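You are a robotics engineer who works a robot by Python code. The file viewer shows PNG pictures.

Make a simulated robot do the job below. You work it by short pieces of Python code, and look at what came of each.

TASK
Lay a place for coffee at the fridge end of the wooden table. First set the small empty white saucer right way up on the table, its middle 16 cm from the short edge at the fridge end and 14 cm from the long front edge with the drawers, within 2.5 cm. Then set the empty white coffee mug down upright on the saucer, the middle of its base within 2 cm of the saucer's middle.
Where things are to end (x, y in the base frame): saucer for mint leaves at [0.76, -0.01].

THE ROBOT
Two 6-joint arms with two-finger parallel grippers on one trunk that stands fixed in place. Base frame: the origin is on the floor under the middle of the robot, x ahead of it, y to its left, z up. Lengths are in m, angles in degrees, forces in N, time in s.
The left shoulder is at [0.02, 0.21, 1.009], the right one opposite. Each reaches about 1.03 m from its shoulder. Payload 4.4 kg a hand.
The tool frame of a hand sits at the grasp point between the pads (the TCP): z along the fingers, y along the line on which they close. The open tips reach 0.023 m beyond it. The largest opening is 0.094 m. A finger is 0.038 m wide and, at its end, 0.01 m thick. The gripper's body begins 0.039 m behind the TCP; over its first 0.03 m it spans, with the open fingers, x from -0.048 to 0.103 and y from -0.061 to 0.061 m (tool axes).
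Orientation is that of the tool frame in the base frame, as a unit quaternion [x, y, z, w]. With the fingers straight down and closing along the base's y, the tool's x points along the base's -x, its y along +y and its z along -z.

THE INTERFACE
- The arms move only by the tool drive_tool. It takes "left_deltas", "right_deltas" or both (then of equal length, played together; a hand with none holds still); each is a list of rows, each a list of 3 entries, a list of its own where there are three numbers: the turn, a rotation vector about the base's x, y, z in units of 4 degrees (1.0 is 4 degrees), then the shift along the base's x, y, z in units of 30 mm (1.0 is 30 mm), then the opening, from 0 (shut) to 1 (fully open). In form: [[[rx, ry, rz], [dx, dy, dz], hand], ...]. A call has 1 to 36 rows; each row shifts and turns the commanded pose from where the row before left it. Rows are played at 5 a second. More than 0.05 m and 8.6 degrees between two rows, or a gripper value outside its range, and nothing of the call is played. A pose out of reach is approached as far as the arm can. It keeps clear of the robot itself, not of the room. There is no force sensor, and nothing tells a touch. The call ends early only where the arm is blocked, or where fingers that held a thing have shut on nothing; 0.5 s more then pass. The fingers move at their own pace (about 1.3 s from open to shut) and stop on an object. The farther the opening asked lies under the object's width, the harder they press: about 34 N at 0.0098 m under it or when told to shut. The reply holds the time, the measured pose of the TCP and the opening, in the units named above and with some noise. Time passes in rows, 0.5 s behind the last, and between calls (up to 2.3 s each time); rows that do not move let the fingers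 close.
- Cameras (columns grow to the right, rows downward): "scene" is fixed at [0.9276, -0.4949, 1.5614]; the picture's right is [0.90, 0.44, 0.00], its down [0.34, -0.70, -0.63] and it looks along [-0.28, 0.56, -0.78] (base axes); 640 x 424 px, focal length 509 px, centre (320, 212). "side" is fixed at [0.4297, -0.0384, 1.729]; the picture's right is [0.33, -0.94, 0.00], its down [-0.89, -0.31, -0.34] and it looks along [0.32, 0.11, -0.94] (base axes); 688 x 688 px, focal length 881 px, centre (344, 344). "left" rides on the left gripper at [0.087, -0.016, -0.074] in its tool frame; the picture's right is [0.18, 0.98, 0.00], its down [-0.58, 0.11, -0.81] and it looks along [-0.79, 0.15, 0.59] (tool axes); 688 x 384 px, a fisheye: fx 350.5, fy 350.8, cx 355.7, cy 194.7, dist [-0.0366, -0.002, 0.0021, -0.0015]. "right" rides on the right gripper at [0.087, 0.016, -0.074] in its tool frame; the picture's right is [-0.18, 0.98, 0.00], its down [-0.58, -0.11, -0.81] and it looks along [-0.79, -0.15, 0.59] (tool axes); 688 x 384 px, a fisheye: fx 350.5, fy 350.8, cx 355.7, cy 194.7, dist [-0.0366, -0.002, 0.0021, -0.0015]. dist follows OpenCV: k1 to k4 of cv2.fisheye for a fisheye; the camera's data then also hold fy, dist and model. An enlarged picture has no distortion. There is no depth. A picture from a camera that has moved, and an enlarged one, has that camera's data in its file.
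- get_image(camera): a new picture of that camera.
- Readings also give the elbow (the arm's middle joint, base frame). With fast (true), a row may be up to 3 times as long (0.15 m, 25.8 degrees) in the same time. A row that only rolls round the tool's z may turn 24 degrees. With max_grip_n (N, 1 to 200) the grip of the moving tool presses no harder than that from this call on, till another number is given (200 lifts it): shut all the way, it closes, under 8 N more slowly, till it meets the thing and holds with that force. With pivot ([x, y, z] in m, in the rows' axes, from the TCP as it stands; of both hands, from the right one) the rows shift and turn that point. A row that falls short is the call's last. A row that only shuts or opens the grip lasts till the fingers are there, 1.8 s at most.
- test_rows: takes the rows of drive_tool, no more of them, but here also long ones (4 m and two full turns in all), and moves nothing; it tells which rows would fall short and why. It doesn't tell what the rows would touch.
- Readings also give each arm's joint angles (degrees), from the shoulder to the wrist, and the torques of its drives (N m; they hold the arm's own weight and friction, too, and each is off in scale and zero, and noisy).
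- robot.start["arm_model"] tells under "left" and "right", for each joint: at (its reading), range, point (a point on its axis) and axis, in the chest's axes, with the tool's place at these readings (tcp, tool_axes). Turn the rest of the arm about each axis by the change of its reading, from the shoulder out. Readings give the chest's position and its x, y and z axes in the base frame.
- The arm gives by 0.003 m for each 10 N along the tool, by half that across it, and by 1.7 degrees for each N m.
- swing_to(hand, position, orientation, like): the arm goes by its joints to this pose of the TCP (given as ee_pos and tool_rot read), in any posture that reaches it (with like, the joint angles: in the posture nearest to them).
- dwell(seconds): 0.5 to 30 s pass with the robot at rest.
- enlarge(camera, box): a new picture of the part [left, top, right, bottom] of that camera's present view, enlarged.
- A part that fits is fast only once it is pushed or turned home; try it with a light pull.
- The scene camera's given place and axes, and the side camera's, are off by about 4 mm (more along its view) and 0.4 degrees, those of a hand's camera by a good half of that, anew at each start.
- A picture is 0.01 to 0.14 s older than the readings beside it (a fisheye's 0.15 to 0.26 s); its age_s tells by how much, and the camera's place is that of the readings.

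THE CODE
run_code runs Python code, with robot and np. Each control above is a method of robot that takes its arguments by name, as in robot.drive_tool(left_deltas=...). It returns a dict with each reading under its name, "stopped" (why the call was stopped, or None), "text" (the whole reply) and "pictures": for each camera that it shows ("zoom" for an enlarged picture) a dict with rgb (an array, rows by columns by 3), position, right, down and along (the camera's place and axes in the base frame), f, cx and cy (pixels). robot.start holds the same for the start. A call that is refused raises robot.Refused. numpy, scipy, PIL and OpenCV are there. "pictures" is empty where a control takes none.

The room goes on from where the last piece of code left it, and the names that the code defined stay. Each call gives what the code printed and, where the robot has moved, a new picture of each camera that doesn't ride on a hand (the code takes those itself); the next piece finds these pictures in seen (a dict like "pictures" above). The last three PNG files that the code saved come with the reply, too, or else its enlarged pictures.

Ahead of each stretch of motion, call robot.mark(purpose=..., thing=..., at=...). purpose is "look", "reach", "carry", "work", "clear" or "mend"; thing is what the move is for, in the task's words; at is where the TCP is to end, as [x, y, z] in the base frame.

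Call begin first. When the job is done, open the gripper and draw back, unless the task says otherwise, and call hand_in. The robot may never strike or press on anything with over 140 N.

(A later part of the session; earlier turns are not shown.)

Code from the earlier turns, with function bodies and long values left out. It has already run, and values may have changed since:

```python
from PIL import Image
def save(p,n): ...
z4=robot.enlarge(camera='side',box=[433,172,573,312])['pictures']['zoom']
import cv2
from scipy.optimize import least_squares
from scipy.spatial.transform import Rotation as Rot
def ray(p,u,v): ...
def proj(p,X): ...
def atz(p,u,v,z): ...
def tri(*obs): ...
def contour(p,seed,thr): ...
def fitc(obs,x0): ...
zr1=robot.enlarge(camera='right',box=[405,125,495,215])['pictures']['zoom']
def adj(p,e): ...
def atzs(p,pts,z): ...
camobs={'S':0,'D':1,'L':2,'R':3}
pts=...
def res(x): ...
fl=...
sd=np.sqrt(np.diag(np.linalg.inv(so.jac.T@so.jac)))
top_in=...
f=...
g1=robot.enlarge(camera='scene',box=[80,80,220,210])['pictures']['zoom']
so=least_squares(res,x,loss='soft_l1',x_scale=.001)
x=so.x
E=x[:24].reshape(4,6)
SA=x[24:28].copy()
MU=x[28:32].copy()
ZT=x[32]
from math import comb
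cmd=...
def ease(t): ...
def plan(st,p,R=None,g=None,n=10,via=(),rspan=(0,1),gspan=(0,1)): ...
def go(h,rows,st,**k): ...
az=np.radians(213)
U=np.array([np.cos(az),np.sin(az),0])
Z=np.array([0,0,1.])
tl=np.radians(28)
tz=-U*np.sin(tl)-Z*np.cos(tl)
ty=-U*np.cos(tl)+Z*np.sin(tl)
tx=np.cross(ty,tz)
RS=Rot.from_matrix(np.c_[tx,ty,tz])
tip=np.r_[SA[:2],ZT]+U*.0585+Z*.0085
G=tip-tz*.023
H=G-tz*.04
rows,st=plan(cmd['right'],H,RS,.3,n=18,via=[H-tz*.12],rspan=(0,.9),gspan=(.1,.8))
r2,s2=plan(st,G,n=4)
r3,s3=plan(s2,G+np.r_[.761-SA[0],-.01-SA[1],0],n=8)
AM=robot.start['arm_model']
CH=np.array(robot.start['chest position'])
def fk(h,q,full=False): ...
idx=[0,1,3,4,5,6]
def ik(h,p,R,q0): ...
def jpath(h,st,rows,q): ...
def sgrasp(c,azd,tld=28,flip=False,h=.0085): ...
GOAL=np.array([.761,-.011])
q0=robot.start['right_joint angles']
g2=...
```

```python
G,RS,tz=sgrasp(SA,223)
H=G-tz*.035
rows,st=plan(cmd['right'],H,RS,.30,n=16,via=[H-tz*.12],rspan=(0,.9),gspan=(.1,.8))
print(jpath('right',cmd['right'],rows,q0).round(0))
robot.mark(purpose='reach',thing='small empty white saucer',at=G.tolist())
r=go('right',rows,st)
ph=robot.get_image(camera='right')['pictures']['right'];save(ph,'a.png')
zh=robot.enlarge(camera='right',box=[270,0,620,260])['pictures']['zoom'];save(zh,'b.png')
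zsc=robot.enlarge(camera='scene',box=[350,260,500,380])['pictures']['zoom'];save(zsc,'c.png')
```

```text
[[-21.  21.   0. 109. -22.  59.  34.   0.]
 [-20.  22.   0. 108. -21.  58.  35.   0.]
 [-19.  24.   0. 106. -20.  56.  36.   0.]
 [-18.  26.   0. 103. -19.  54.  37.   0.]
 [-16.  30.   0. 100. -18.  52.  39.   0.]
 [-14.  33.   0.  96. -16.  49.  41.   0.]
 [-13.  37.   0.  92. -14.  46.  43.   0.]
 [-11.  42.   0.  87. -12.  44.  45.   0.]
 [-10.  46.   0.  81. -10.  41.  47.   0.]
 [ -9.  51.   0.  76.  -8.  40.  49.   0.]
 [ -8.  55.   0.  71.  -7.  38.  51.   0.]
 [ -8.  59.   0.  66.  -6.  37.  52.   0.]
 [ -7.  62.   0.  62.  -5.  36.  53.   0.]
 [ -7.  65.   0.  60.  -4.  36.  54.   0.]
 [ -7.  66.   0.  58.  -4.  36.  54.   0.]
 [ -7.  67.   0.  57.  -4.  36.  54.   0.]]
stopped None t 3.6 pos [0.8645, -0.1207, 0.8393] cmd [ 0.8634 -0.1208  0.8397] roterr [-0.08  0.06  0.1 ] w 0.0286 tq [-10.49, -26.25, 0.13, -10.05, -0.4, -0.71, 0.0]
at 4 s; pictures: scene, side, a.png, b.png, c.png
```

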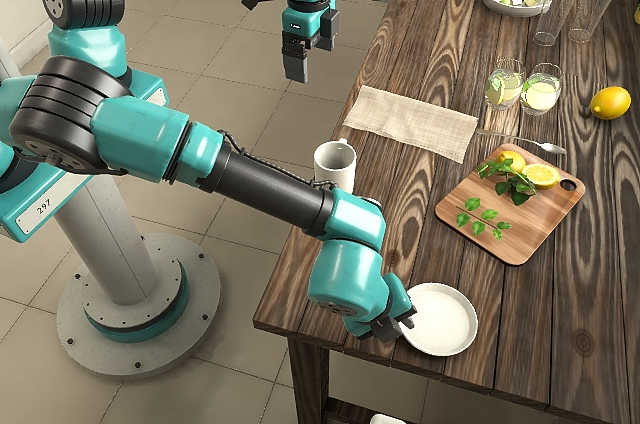

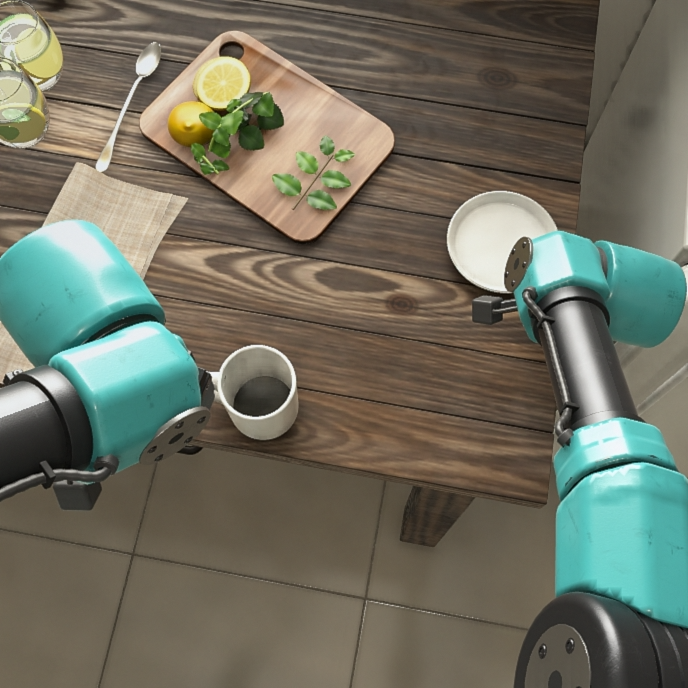

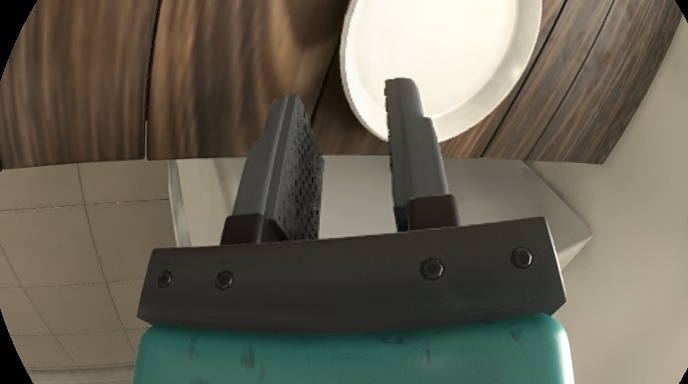

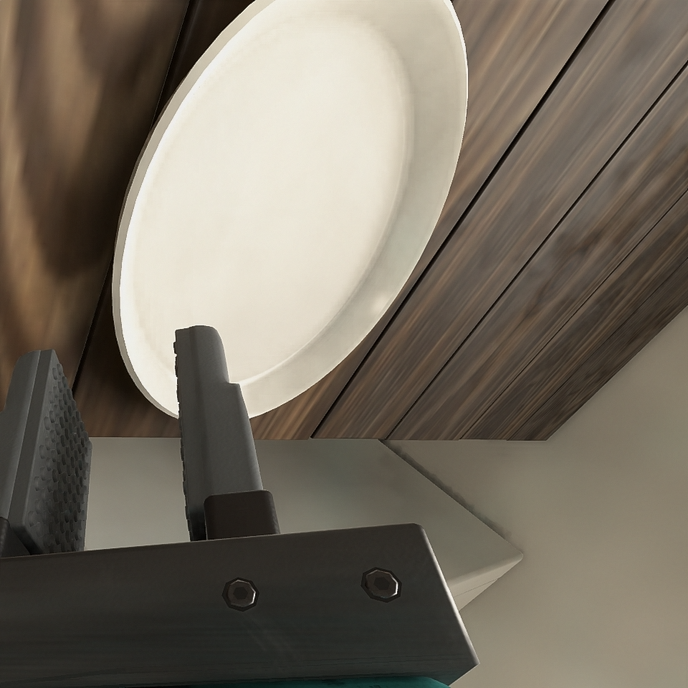

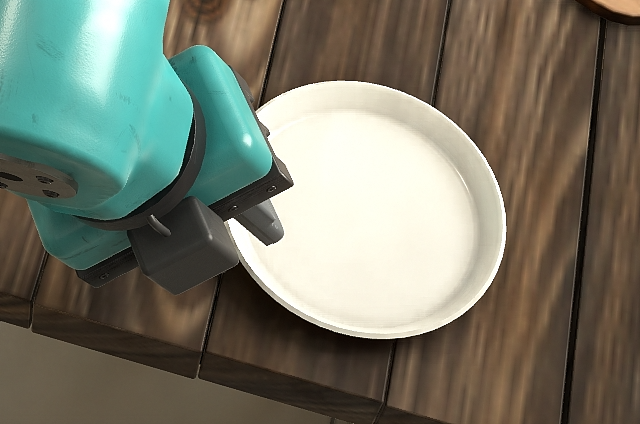

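```python
q=[(113,290),(118,340),(138,385),(170,414),(260,414),(310,388),(360,343),(410,275),(445,200),(464,125),(467,65),(453,10),(240,14),(200,58),(165,112),(135,175),(119,235)]
print('free',fitc([(zh,q)],SA))
f=least_squares(lambda y:np.linalg.norm(atzs(zh,q,y[2])[:,:2]-y[:2],axis=1)-SA[3],SA[:3]);print('known r',f.x,np.std(f.fun))
print('plank end',atz(ph,146,159,ZT),atz(zh,312,437,ZT),atz(zh,386,440,ZT))
Rm=Rot.from_quat(r['right_tool_rot']);pm=np.array(r['right_ee_pos']);w=r['right_grip_width']
for sx in(1,-1):
  for sy in(1,-1): print(sx,sy,proj(zh,pm+Rm.apply([sx*.019,sy*w/2,.023])))
print(proj(adj(zsc,E[0]),pm+Rm.apply([[-.019,w/2,.023],[.019,w/2,.023],[-.019,w/2+.01,.023]])))
zz=robot.enlarge(camera='right',box=[250,50,450,200])['pictures']['zoom']
im=np.array(zz['rgb']).astype(np.uint8).copy()
for sx in(1,-1):
  for sy in(1,-1):
    for th in(0,.01):
      for zt_ in(.023,0):
        u=proj(zz,pm+Rm.apply([sx*.019,sy*(w/2+th),zt_]))[0];cv2.circle(im,tuple(int(a) for a in u),3,(255,0,0) if th==0 else (0,255,0),-1)
Image.fromarray(im).save('a.png')
```

```text
free (array([ 0.7897, -0.0717,  0.9111,  0.    ]), np.float64(4.248062496413188e-10))
known r [ 0.9249 -0.0638  0.7949] 0.0004298968170135775
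plank end [ 0.8046 -0.1652  0.78  ] [ 1.037  -0.1298  0.78  ] [ 1.1203 -0.1193  0.78  ]
1 1 [[183.6542 329.5179]]
1 -1 [[ 67.0583 348.2761]]
-1 1 [[196.3776 437.6612]]
-1 -1 [[103.5456 449.4001]]
[[264.4839 249.0693]
 [231.0644 175.0439]
 [284.4489 238.8427]]
at 4 s; pictures: a.png
```

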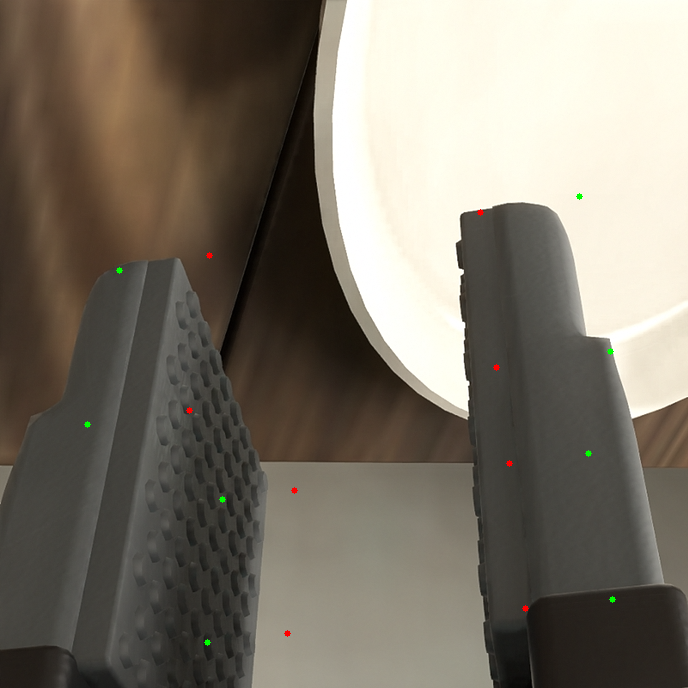

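```python
ty=RS.apply([0,1,0])
ra,sa=plan(cmd['right'],G+ty*.002,g=.19,n=6,gspan=(0,.6))
rb,sb=plan(sa,G+tz*.001,g=0,n=3)
r=go('right',ra+rb+[[[0,0,0],[0,0,0],0]],sb)
ph=robot.get_image(camera='right')['pictures']['right'];save(ph,'a.png')
zz=robot.enlarge(camera='right',box=[250,30,450,220])['pictures']['zoom'];save(zz,'b.png')
zsc=robot.enlarge(camera='scene',box=[350,260,500,380])['pictures']['zoom'];save(zsc,'c.png')
```

```text
stopped None t 11.0 pos [0.8752, -0.1095, 0.8075] cmd [ 0.8757 -0.1093  0.8079] roterr [-0.06  0.18  0.17] w 0.0077 tq [-10.68, -25.52, -0.31, -8.86, -0.44, -0.29, -0.11]
at 11 s; pictures: scene, side, a.png, b.png, c.png
```

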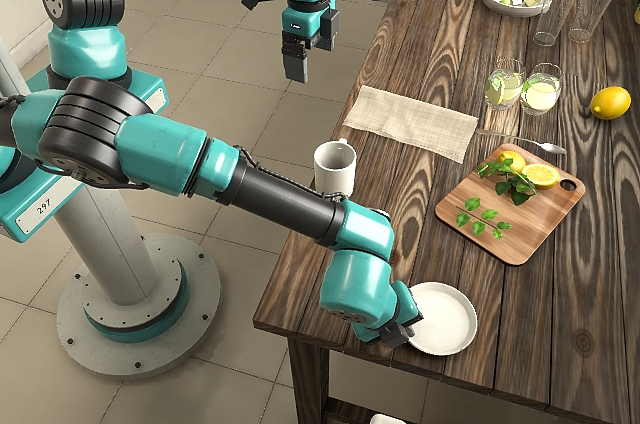

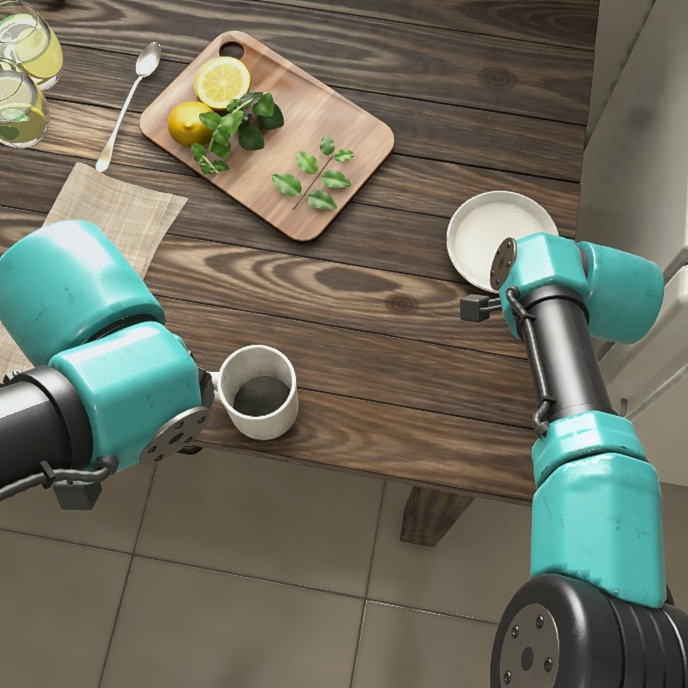

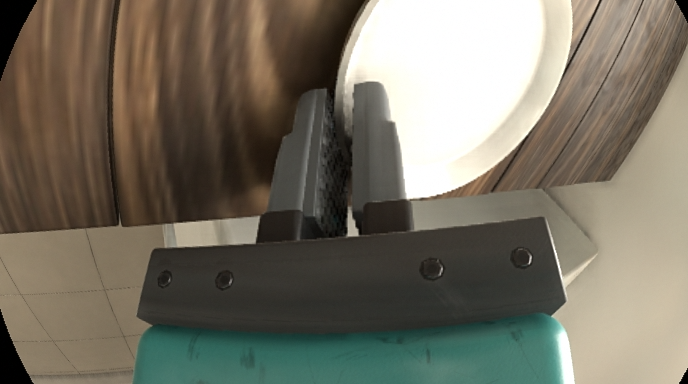

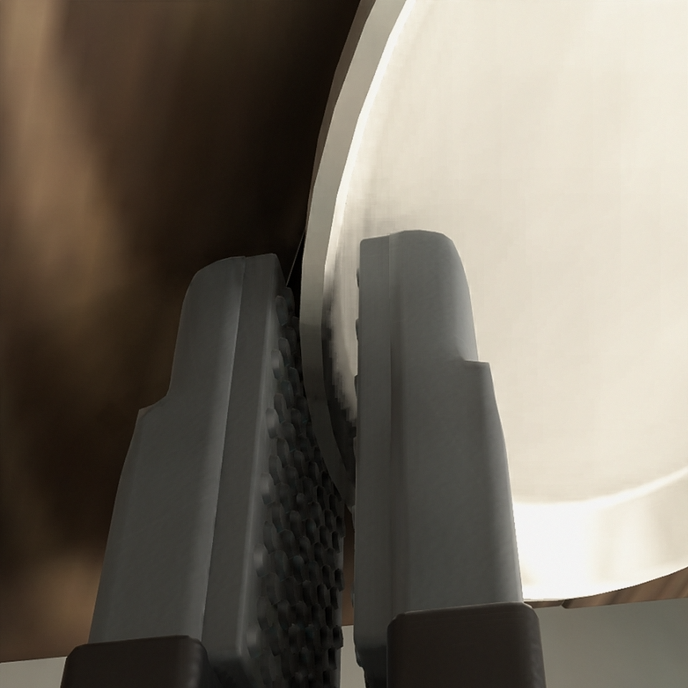

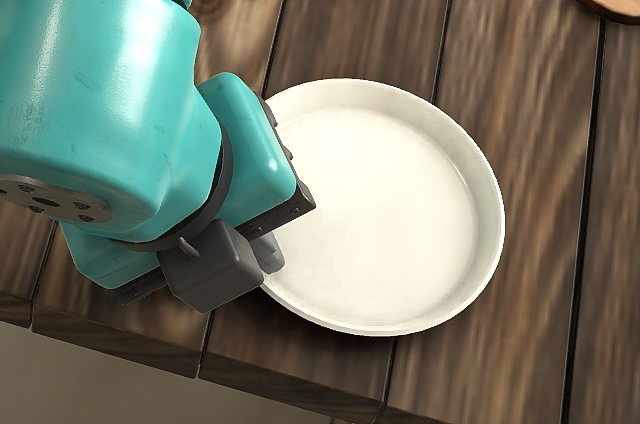

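```python
ph_grasp=ph
G2,RS2,tz2=sgrasp(GOAL,241);G2=G2+tz2*.001
ra,sa=plan(cmd['right'],G2+Z*.015,RS2,n=13,via=[cmd['right']['p']+Z*.06,G2+Z*.06],rspan=(.1,.9))
print(jpath('right',cmd['right'],ra,r['right_joint angles']).round(0))
robot.mark(purpose='carry',thing='small empty white saucer',at=G2.tolist())
r=go('right',ra,sa)
ph=robot.get_image(camera='right')['pictures']['right'];save(ph,'a.png')
Image.fromarray(((ph['rgb'].astype(float)+ph_grasp['rgb'])/2).astype(np.uint8)).save('b.png')
zsc=robot.enlarge(camera='scene',box=[290,200,440,320])['pictures']['zoom'];save(zsc,'c.png')
```

```text
[[ -7.  71.   0.  52.  -4.  37.  53.   0.]
 [ -7.  71.   0.  53.  -4.  37.  53.   0.]
 [ -8.  69.   0.  55.  -4.  37.  53.   0.]
 [ -8.  67.   0.  59.  -3.  36.  51.   0.]
 [ -9.  64.   0.  63.  -2.  34.  49.   0.]
 [ -9.  61.   0.  69.  -1.  33.  46.   0.]
 [-10.  59.   0.  73.   0.  31.  43.   0.]
 [-10.  58.   0.  78.   2.  29.  40.   0.]
 [-11.  56.   0.  81.   3.  27.  37.   0.]
 [-11.  56.   0.  84.   4.  26.  35.   0.]
 [-11.  56.   0.  86.   5.  25.  33.   0.]
 [-11.  56.   0.  86.   6.  24.  32.   0.]
 [-10.  57.   0.  86.   6.  24.  32.   0.]]
stopped None t 14.0 pos [0.7256, -0.0699, 0.8212] cmd [ 0.7276 -0.0712  0.8229] roterr [0.17 0.25 0.06] w 0.0077 tq [-9.77, -23.64, -0.26, -8.59, -0.36, -0.42, 0.06]
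at 14 s; pictures: scene, side, a.png, b.png, c.png
```

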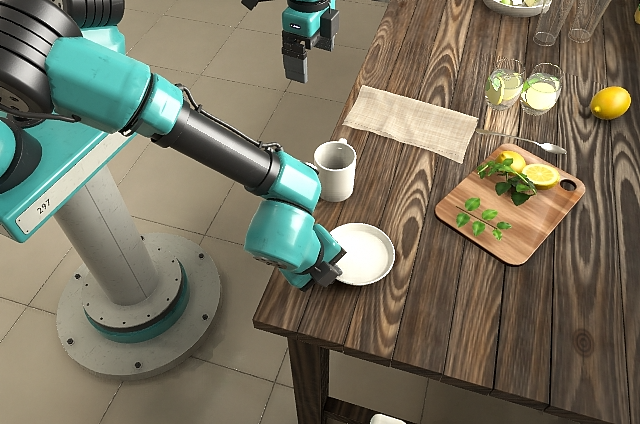

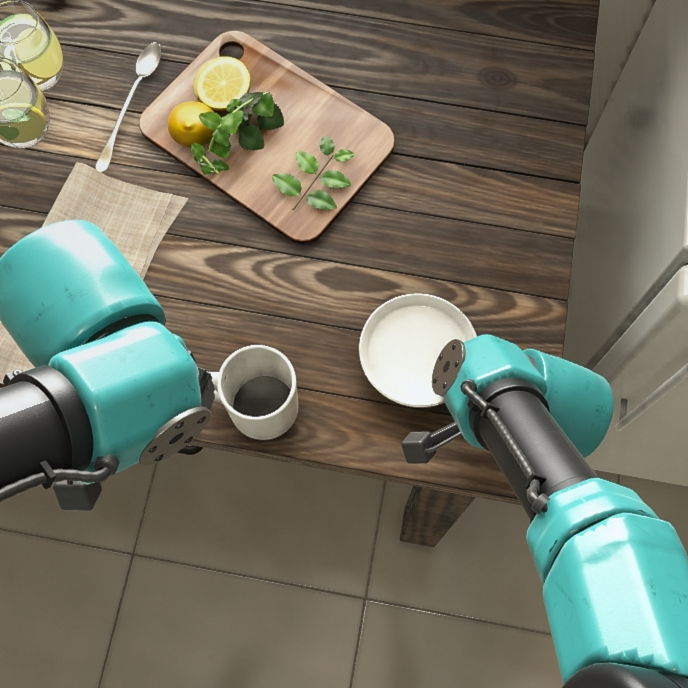

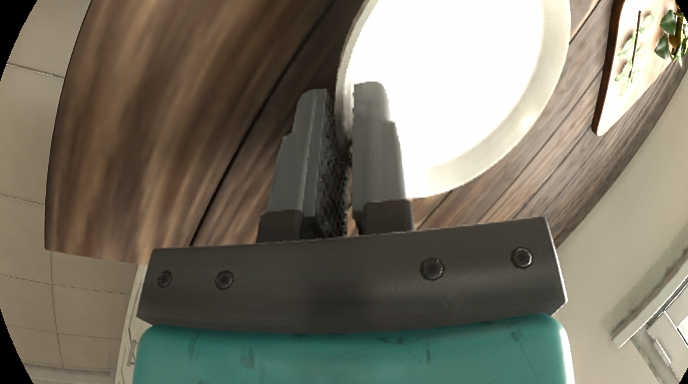

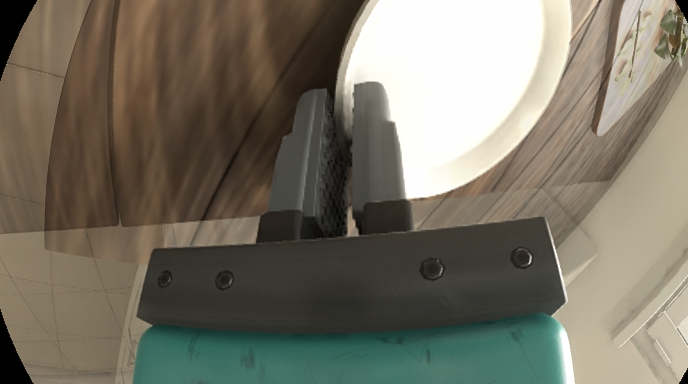

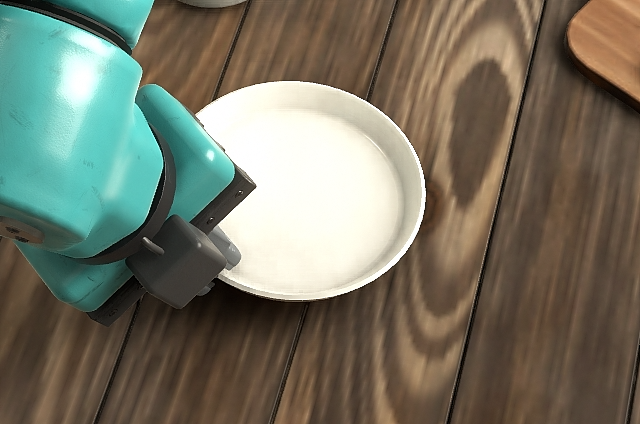

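```python
ty2=RS2.apply([0,1,0])
ra,sa=plan(cmd['right'],G2,n=4)
rb,sb=plan(sa,G2+ty2*.003-tz2*.001,g=.21,n=3,gspan=(0,.34))
PK=np.array([.63,-.23,.98])
rc,sc=plan(sb,PK,g=.6,n=11,via=[sb['p']-tz2*.1],gspan=(.3,1))
print(jpath('right',cmd['right'],ra+rb+rc,r['right_joint angles']).round(0)[-11:])
r=go('right',ra,sa)
if r['stopped'] is None:
    robot.mark(purpose='clear',thing='small empty white saucer',at=PK.tolist())
    r=go('right',rb+[[[0,0,0],[0,0,0],.21]]+rc,sc)
z5=robot.enlarge(camera='side',box=[345,280,490,425])['pictures']['zoom'];save(z5,'a.png')
z6=robot.enlarge(camera='scene',box=[290,200,440,320])['pictures']['zoom'];save(z6,'b.png')
```

```text
[[-10.  57.   0.  86.   6.  23.  32.   0.]
 [-10.  56.   0.  87.   6.  24.  32.   0.]
 [-10.  53.   0.  89.   6.  24.  31.   0.]
 [ -9.  50.   0.  91.   6.  25.  31.   0.]
 [ -8.  46.   0.  94.   6.  27.  30.   0.]
 [ -7.  42.   0.  96.   6.  28.  29.   0.]
 [ -6.  38.   0.  99.   7.  30.  27.   0.]
 [ -5.  35.   0. 100.   7.  31.  26.   0.]
 [ -4.  33.   0. 102.   7.  33.  25.   0.]
 [ -3.  31.   0. 102.   7.  33.  24.   0.]
 [ -3.  31.   0. 102.   7.  34.  24.   0.]]
stopped None t 15.1 pos [0.7278, -0.0704, 0.8095] cmd [ 0.7276 -0.0712  0.8079] roterr [ 0.28  0.25 -0.04] w 0.0078 tq [-9.03, -22.53, -0.49, -6.98, -0.13, -0.13, -0.18]
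stopped None t 18.8 pos [0.6307, -0.2276, 0.9807] cmd [ 0.63 -0.23  0.98] roterr [ 0.08 -0.1   0.08] w 0.0569 tq [-6.93, -17.08, -0.05, -8.7, -0.25, -0.12, 0.0]
at 19 s; pictures: scene, side, a.png, b.png
```

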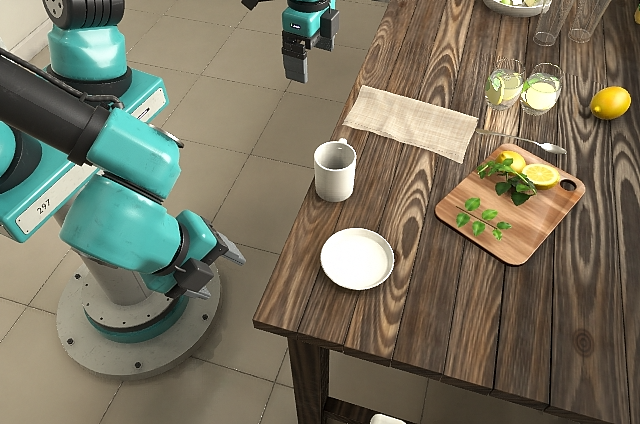

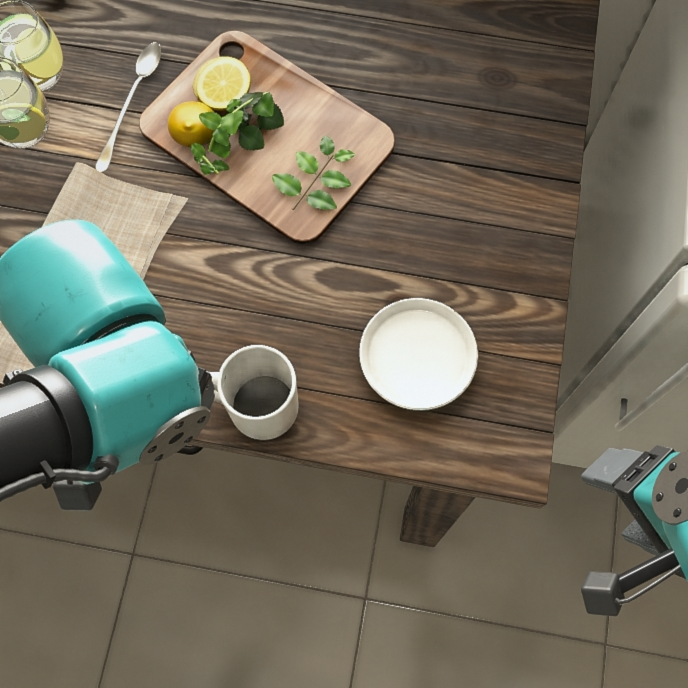

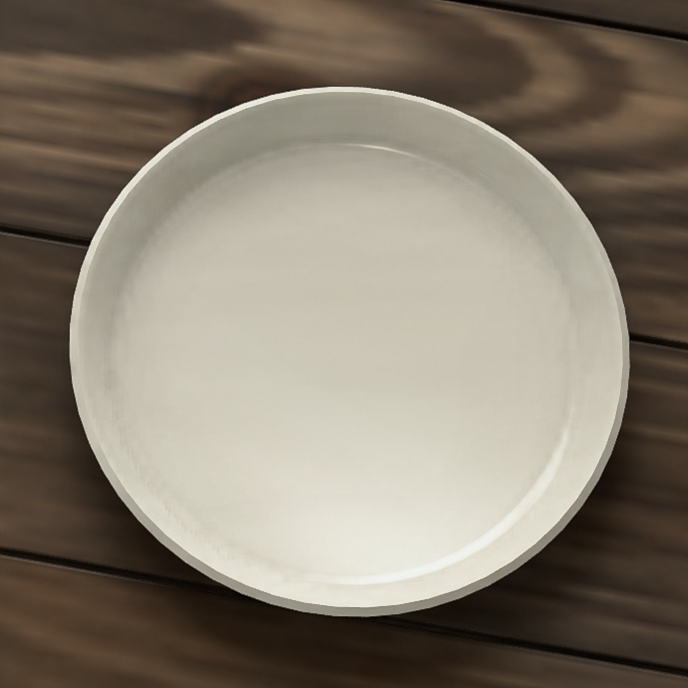

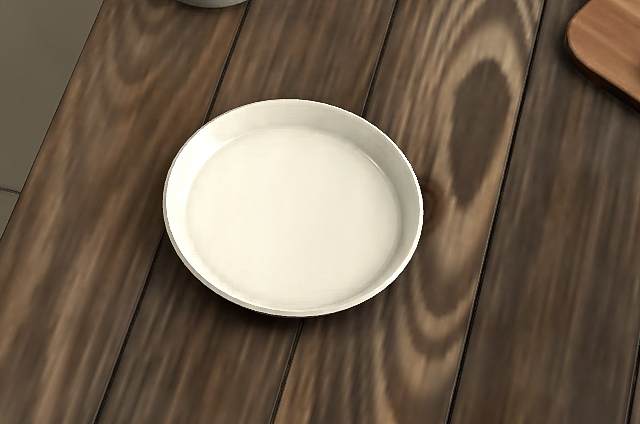

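```python
S2,e=fitc([(adj(z5,E[1]),contour(z5,(350,340),105)[::12]),(adj(z6,E[0]),contour(z6,(290,210),140)[::8])],[.76,-.01,.797,.066]);print(S2,e)
RM=Rot.from_euler('z',-62,degrees=True)*Rot.from_quat([0,1,0,0])
GM=np.r_[MU[:2],MU[2]-.022];HM=np.r_[MU[:2],MU[2]+.045]
ra,sa=plan(cmd['left'],HM,RM,1,n=14,via=[HM+Z*.1],rspan=(0,.95))
rb,sb=plan(sa,GM,n=3);rc,sc=plan(sb,np.r_[S2[:2],GM[2]+.005],n=6,via=[GM+Z*.08,np.r_[S2[:2],GM[2]+.08]])
print(jpath('left',cmd['left'],ra+rb+rc,r['left_joint angles']).round(0)[10:])
t=robot.test_rows(left_deltas=ra+rb+rc)['text'];print(t)
if 'would fall short' not in t:
    robot.mark(purpose='reach',thing='empty white coffee mug',at=GM.tolist())
    r=go('left',ra,sa)
    pl=robot.get_image(camera='left')['pictures']['left'];save(pl,'a.png')
    zl2=robot.enlarge(camera='left',box=[170,0,550,260])['pictures']['zoom'];save(zl2,'b.png')
    z7=robot.enlarge(camera='scene',box=[260,80,410,210])['pictures']['zoom'];save(z7,'c.png')
```

```text
[ 0.761  -0.0103  0.7969  0.0658] 0.000305346715367849
[[-15.  42.   0.  99. -27.  47. -22.   0.]
 [-15.  43.   0.  99. -27.  46. -25.   0.]
 [-15.  44.   0. 100. -28.  46. -26.   0.]
 [-15.  44.   0. 100. -28.  45. -26.   0.]
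 [-14.  45.   0. 100. -29.  44. -25.   0.]
 [-13.  47.   0. 101. -31.  40. -23.   0.]
 [-13.  49.   0. 102. -32.  39. -22.   0.]
 [-13.  48.   0. 101. -31.  40. -23.   0.]
 [-16.  48.   0.  95. -27.  46. -25.   0.]
 [-19.  53.   0.  84. -24.  52. -27.   0.]
 [-21.  60.   0.  72. -22.  57. -27.   0.]
 [-21.  66.   0.  65. -22.  59. -28.   0.]
 [-21.  67.   0.  65. -22.  58. -27.   0.]]
every row is in reach
stopped None t 21.9 pos [0.6478, 0.1344, 0.9214] cmd [0.649  0.1327 0.9205] roterr [-0.26  0.02 -0.1 ] w 0.0941 tq [-9.26, -31.61, 1.74, -8.36, -0.71, 0.15, -0.01]
at 22 s; pictures: scene, side, a.png, b.png, c.png
```

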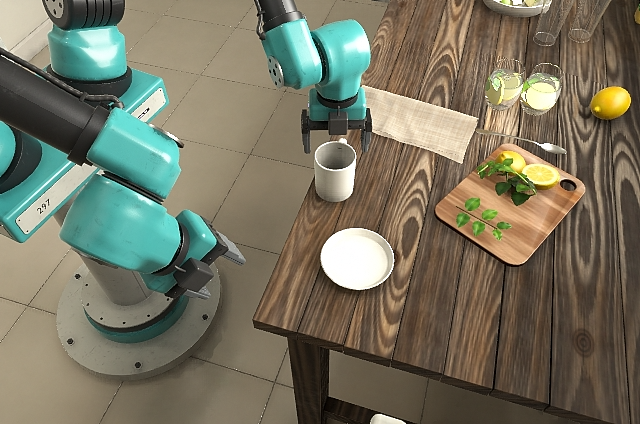

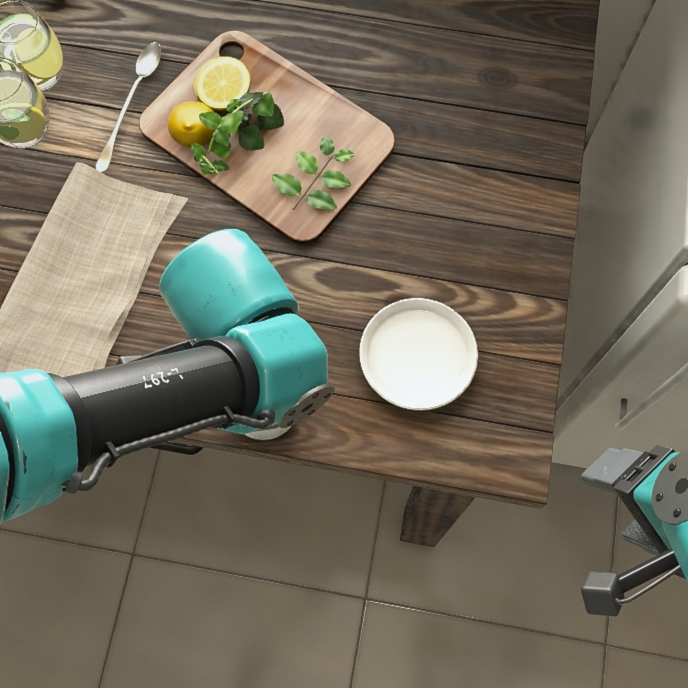

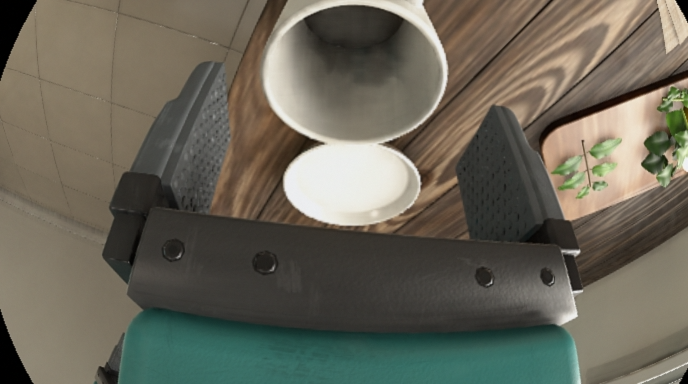

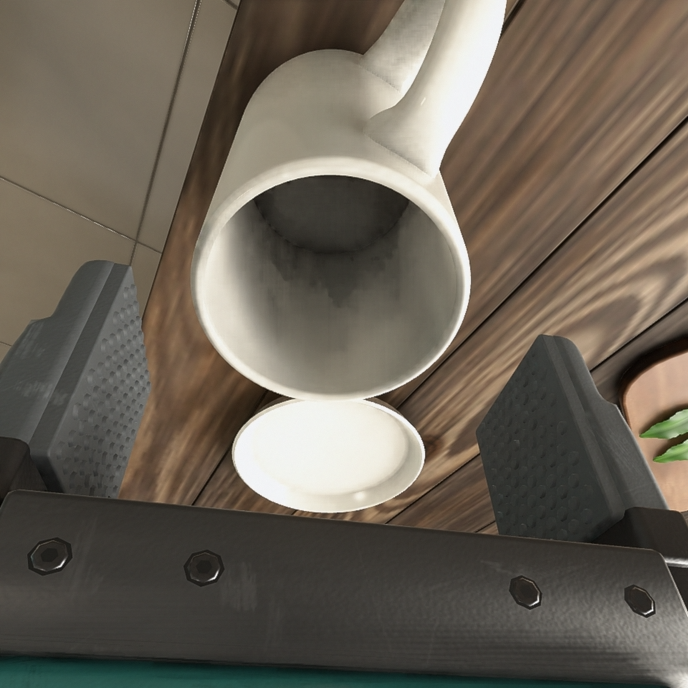

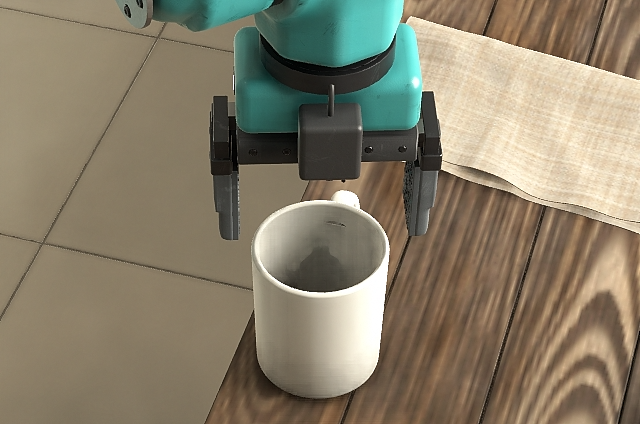

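```python
q=[(192,280),(203,228),(240,184),(290,161),(330,156),(380,165),(430,195),(461,240),(470,285),(457,332),(420,375),(370,397),(320,401),(270,390),(225,360),(199,318)]
f=least_squares(lambda y:np.linalg.norm(atzs(zl2,q,y[2])[:,:2]-y[:2],axis=1)-MU[3],MU[:3]);print('mug',f.x,np.std(f.fun))
Rm=Rot.from_quat(r['left_tool_rot']);pm=np.array(r['left_ee_pos'])
print('mug in tool',Rm.inv().apply(f.x-pm))
print('tips in tool',Rm.inv().apply(atzs(zl2,[(131,265),(541,335),(151,385),(476,432)],pm[2]-.023)-pm))
a7=adj(z7,E[0]);print('scene tips',Rm.inv().apply(atzs(a7,[(238,240),(409,236)],pm[2]-.023)-pm),'mug',Rm.inv().apply(atzs(a7,[(251,246),(390,246)],MU[2])-pm))
```

```text
mug [0.6464 0.1344 0.8733] 0.00020552422466364859
mug in tool [ 0.0009 -0.0011  0.0481]
tips in tool [[ 0.0206 -0.0484  0.023 ]
 [ 0.0202  0.048   0.0228]
 [-0.0155 -0.0482  0.0232]
 [-0.0171  0.0477  0.023 ]]
scene tips [[-0.0172 -0.0473  0.0232]
 [-0.0176  0.0493  0.0229]] mug [[ 0.0008 -0.0398  0.046 ]
 [-0.0023  0.0409  0.0458]]
at 22 s; pictures: none, as the robot has not moved
```

```python
GM=np.array([.648,.1335,.853])
ra,sa=plan(cmd['left'],GM,n=7);sa['g']=.7
r=go('left',ra+[[[0,0,0],[0,0,0],.7]],sa)
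pl_g=robot.get_image(camera='left')['pictures']['left'];save(pl_g,'a.png')
z7=robot.enlarge(camera='scene',box=[260,80,410,210])['pictures']['zoom'];save(z7,'c.png')
```

```text
stopped None t 24.3 pos [0.6474, 0.1347, 0.8543] cmd [0.648  0.1335 0.853 ] roterr [-0.1   0.06 -0.1 ] w 0.0791 tq [-9.19, -32.48, 1.78, -6.56, -0.7, 0.26, 0.05]
at 24 s; pictures: scene, side, a.png, c.png
```

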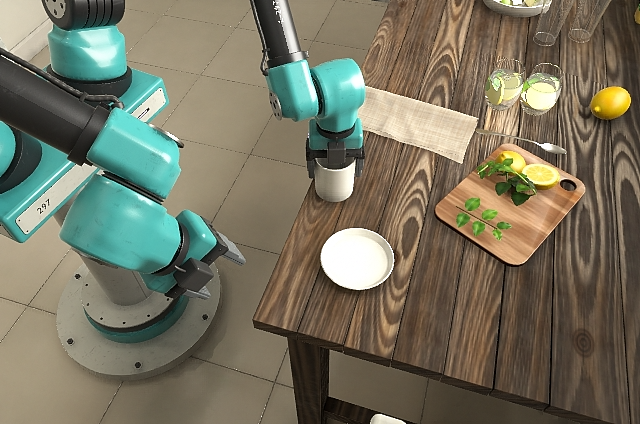

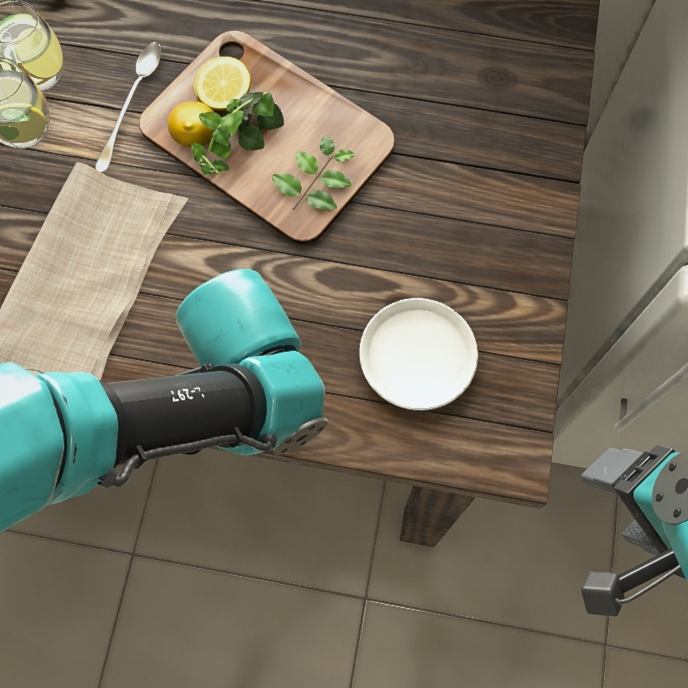

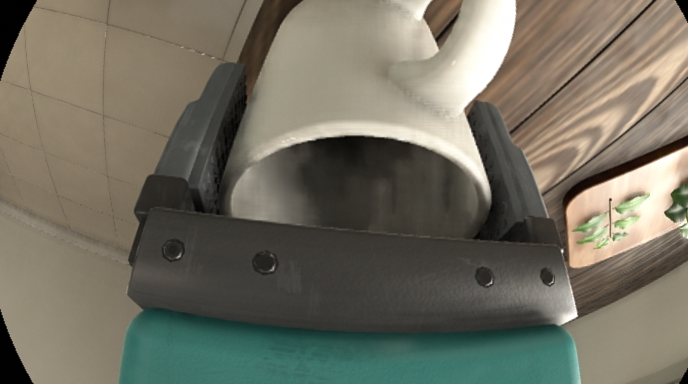

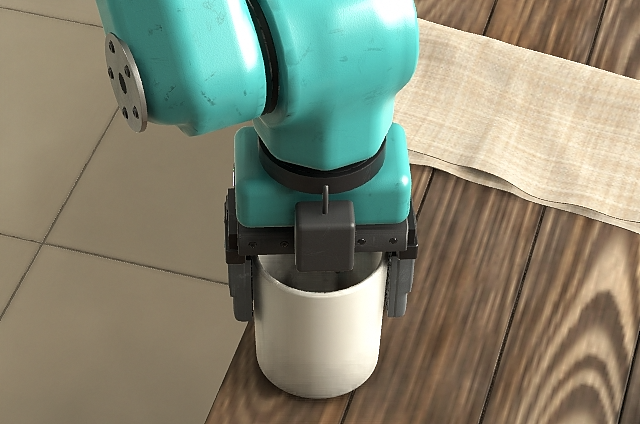

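```python
PM=np.r_[S2[:2],GM[2]+.0045]
ra,sa=plan(cmd['left'],PM+Z*.014,n=13,via=[GM+Z*.08,PM+Z*.075])
robot.mark(purpose='carry',thing='empty white coffee mug',at=PM.tolist())
r=go('left',ra,sa)
pl=robot.get_image(camera='left')['pictures']['left']
Image.fromarray(((pl['rgb'].astype(float)+pl_g['rgb'])/2).astype(np.uint8)).save('b.png')
z8=robot.enlarge(camera='scene',box=[280,175,440,305])['pictures']['zoom'];save(z8,'c.png')
```

```text
stopped None t 27.4 pos [0.761, -0.0089, 0.8732] cmd [ 0.761  -0.0103  0.8715] roterr [-0.16 -0.04 -0.01] w 0.0791 tq [-11.94, -41.6, 1.56, -10.17, -0.95, 0.18, 0.01]
at 27 s; pictures: scene, side, b.png, c.png
```

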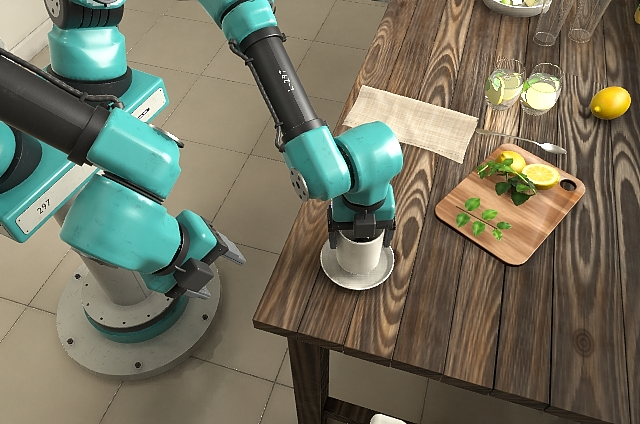

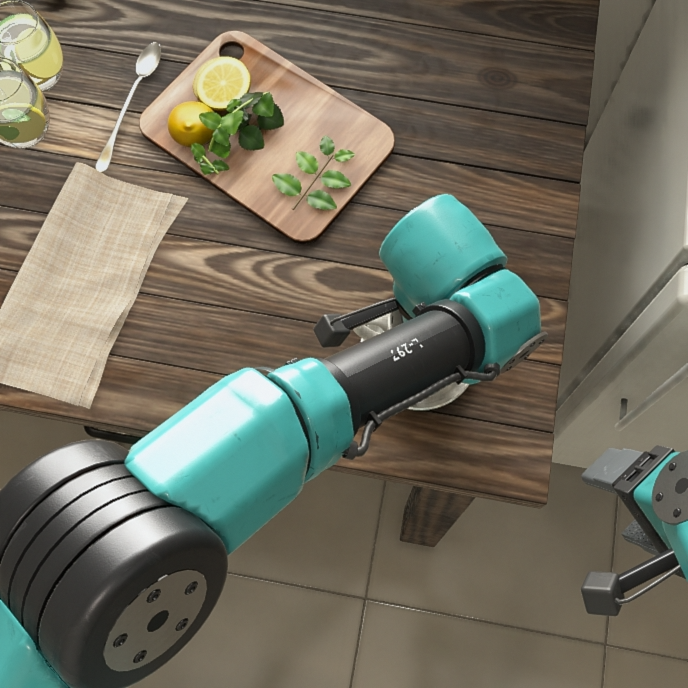

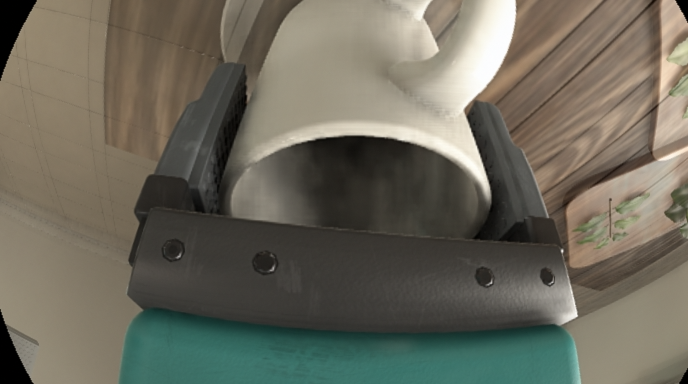

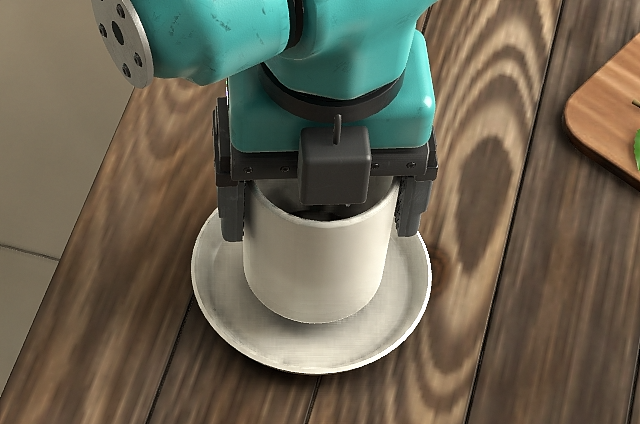

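```python
ra,sa=plan(cmd['left'],PM-Z*.0015,n=5)
r=go('left',ra,sa)
z8=robot.enlarge(camera='scene',box=[280,175,440,305])['pictures']['zoom'];save(z8,'c.png')
```

```text
stopped None t 28.6 pos [0.7597, -0.0099, 0.8591] cmd [ 0.761  -0.0103  0.856 ] roterr [-0.16 -0.04 -0.01] w 0.0791 tq [-9.68, -39.17, 1.33, -8.03, -1.0, 0.33, -0.03]
at 29 s; pictures: scene, side, c.png
```

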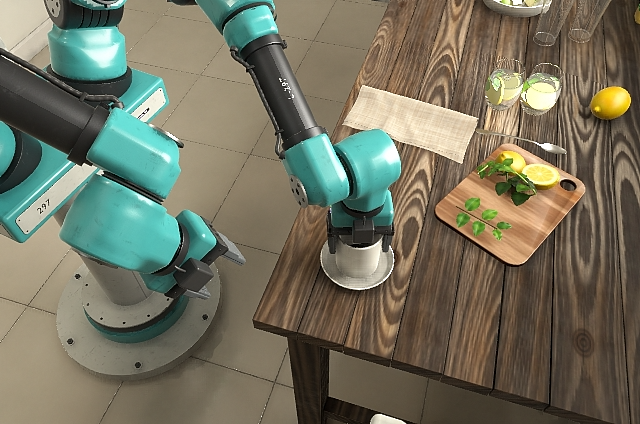

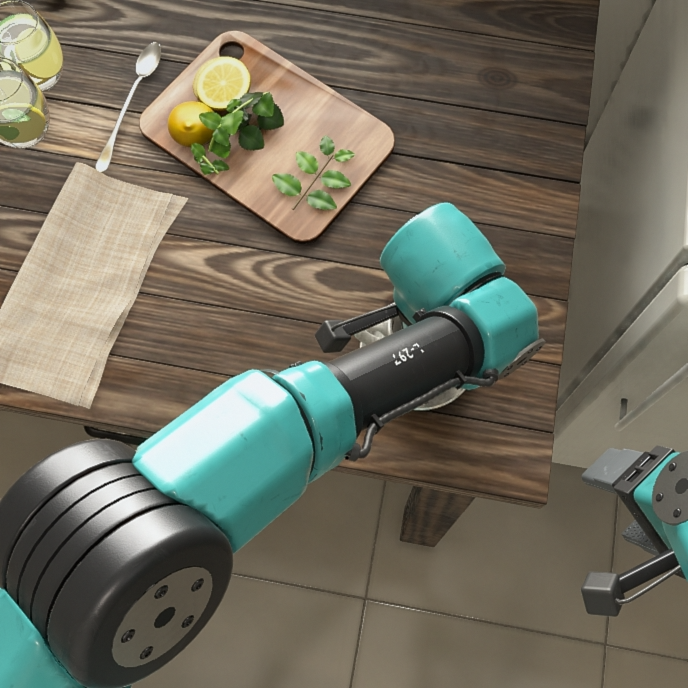

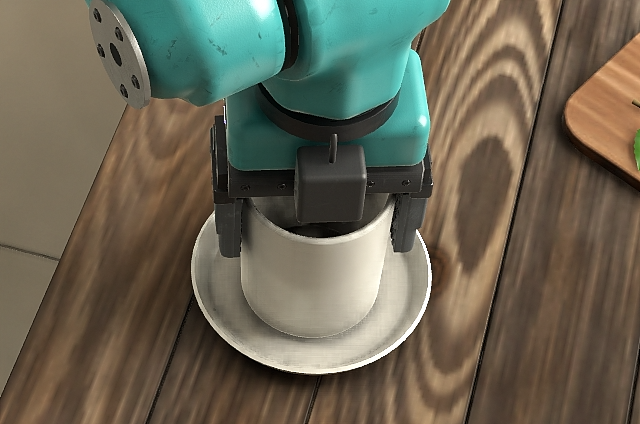

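```python
PL=np.array([.63,.15,1.02]);s0=dict(cmd['left']);s0['g']=1.
ra,sa=plan(s0,PL,n=14,via=[s0['p']+Z*.09,s0['p']+Z*.14,s0['p']+Z*.165])
path=np.cumsum([np.array(a[1])*.03 for a in ra],axis=0);print(path[:6])
assert np.linalg.norm(path[path[:,2]<.06][:,:2],axis=1).max()<.003
robot.mark(purpose='clear',thing='empty white coffee mug',at=PL.tolist())
r=go('left',[[[0,0,0],[0,0,0],1.]]+ra,sa)
z9=robot.enlarge(camera='side',box=[340,260,500,420])['pictures']['zoom'];save(z9,'a.png')
z8=robot.enlarge(camera='scene',box=[280,175,440,305])['pictures']['zoom'];save(z8,'b.png')
```

```text
[[-0.      0.      0.0042]
 [-0.      0.      0.0164]
 [-0.      0.      0.0362]
 [-0.0002  0.0003  0.0625]
 [-0.0015  0.0018  0.0939]
 [-0.0084  0.0102  0.1269]]
stopped None t 32.5 pos [0.6295, 0.1507, 1.0189] cmd [0.63 0.15 1.02] roterr [-0.16 -0.04 -0.01] w 0.0941 tq [-7.71, -28.13, 1.69, -9.11, -0.85, 0.26, 0.03]
at 33 s; pictures: scene, side, a.png, b.png
```

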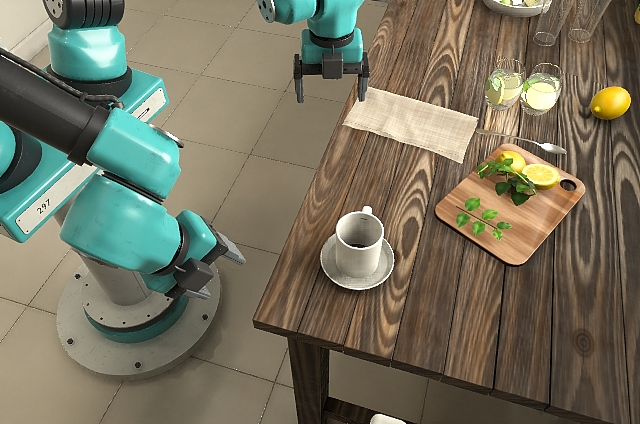

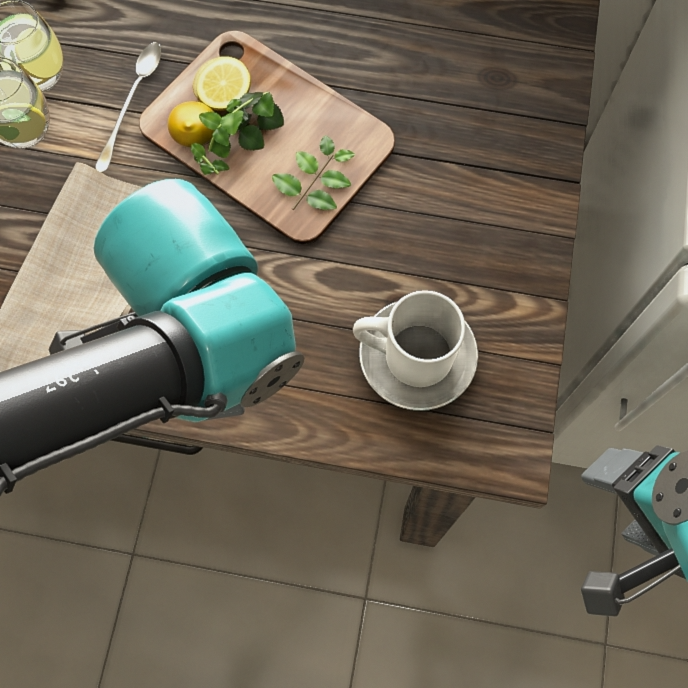

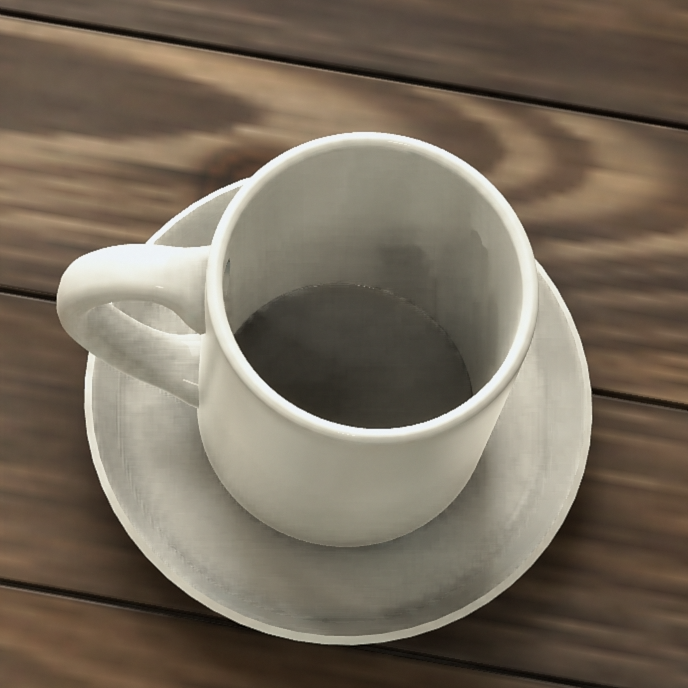

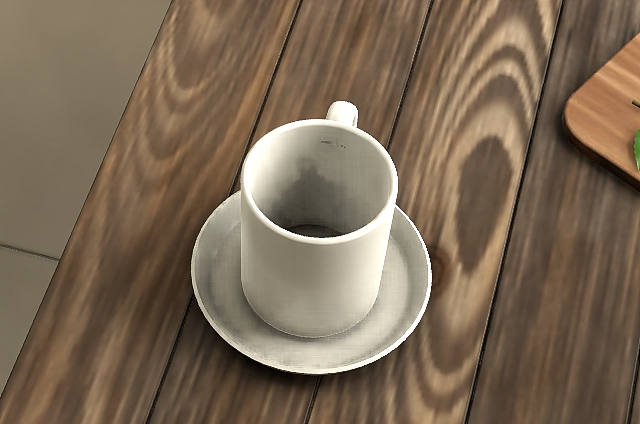

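```python
a9=adj(z9,E[1]);a8=adj(z8,E[0])
mf,_=fitc([(a9,[(370,132),(207,285),(538,290),(375,441),(250,178)]),(a8,[(320,119),(242,180),(398,182),(320,244)])],[.76,-.01,.88,.04])
sf,_=fitc([(a9,[(85,400),(592,410),(340,645),(150,240)]),(a8,[(192,268),(432,272),(315,374)])],[.76,-.01,.797,.066])
C=np.array([.648,-.1914]);e1=np.array([.988,.154]);e2=np.array([-.154,.988])
print(mf,sf,'offset',np.linalg.norm(mf[:2]-sf[:2]),'from front',(sf[:2]-C)@e1,'from short edge',(sf[:2]-C)@e2)
```

```text
[ 0.7616 -0.0118  0.8808  0.0397] [ 0.7613 -0.0104  0.7963  0.066 ] offset 0.001431782106327652 from front 0.13981439999999995 from short edge 0.1613798
at 33 s; pictures: none, as the robot has not moved
```

Request:
hand_in()

```text
Handed in.
```

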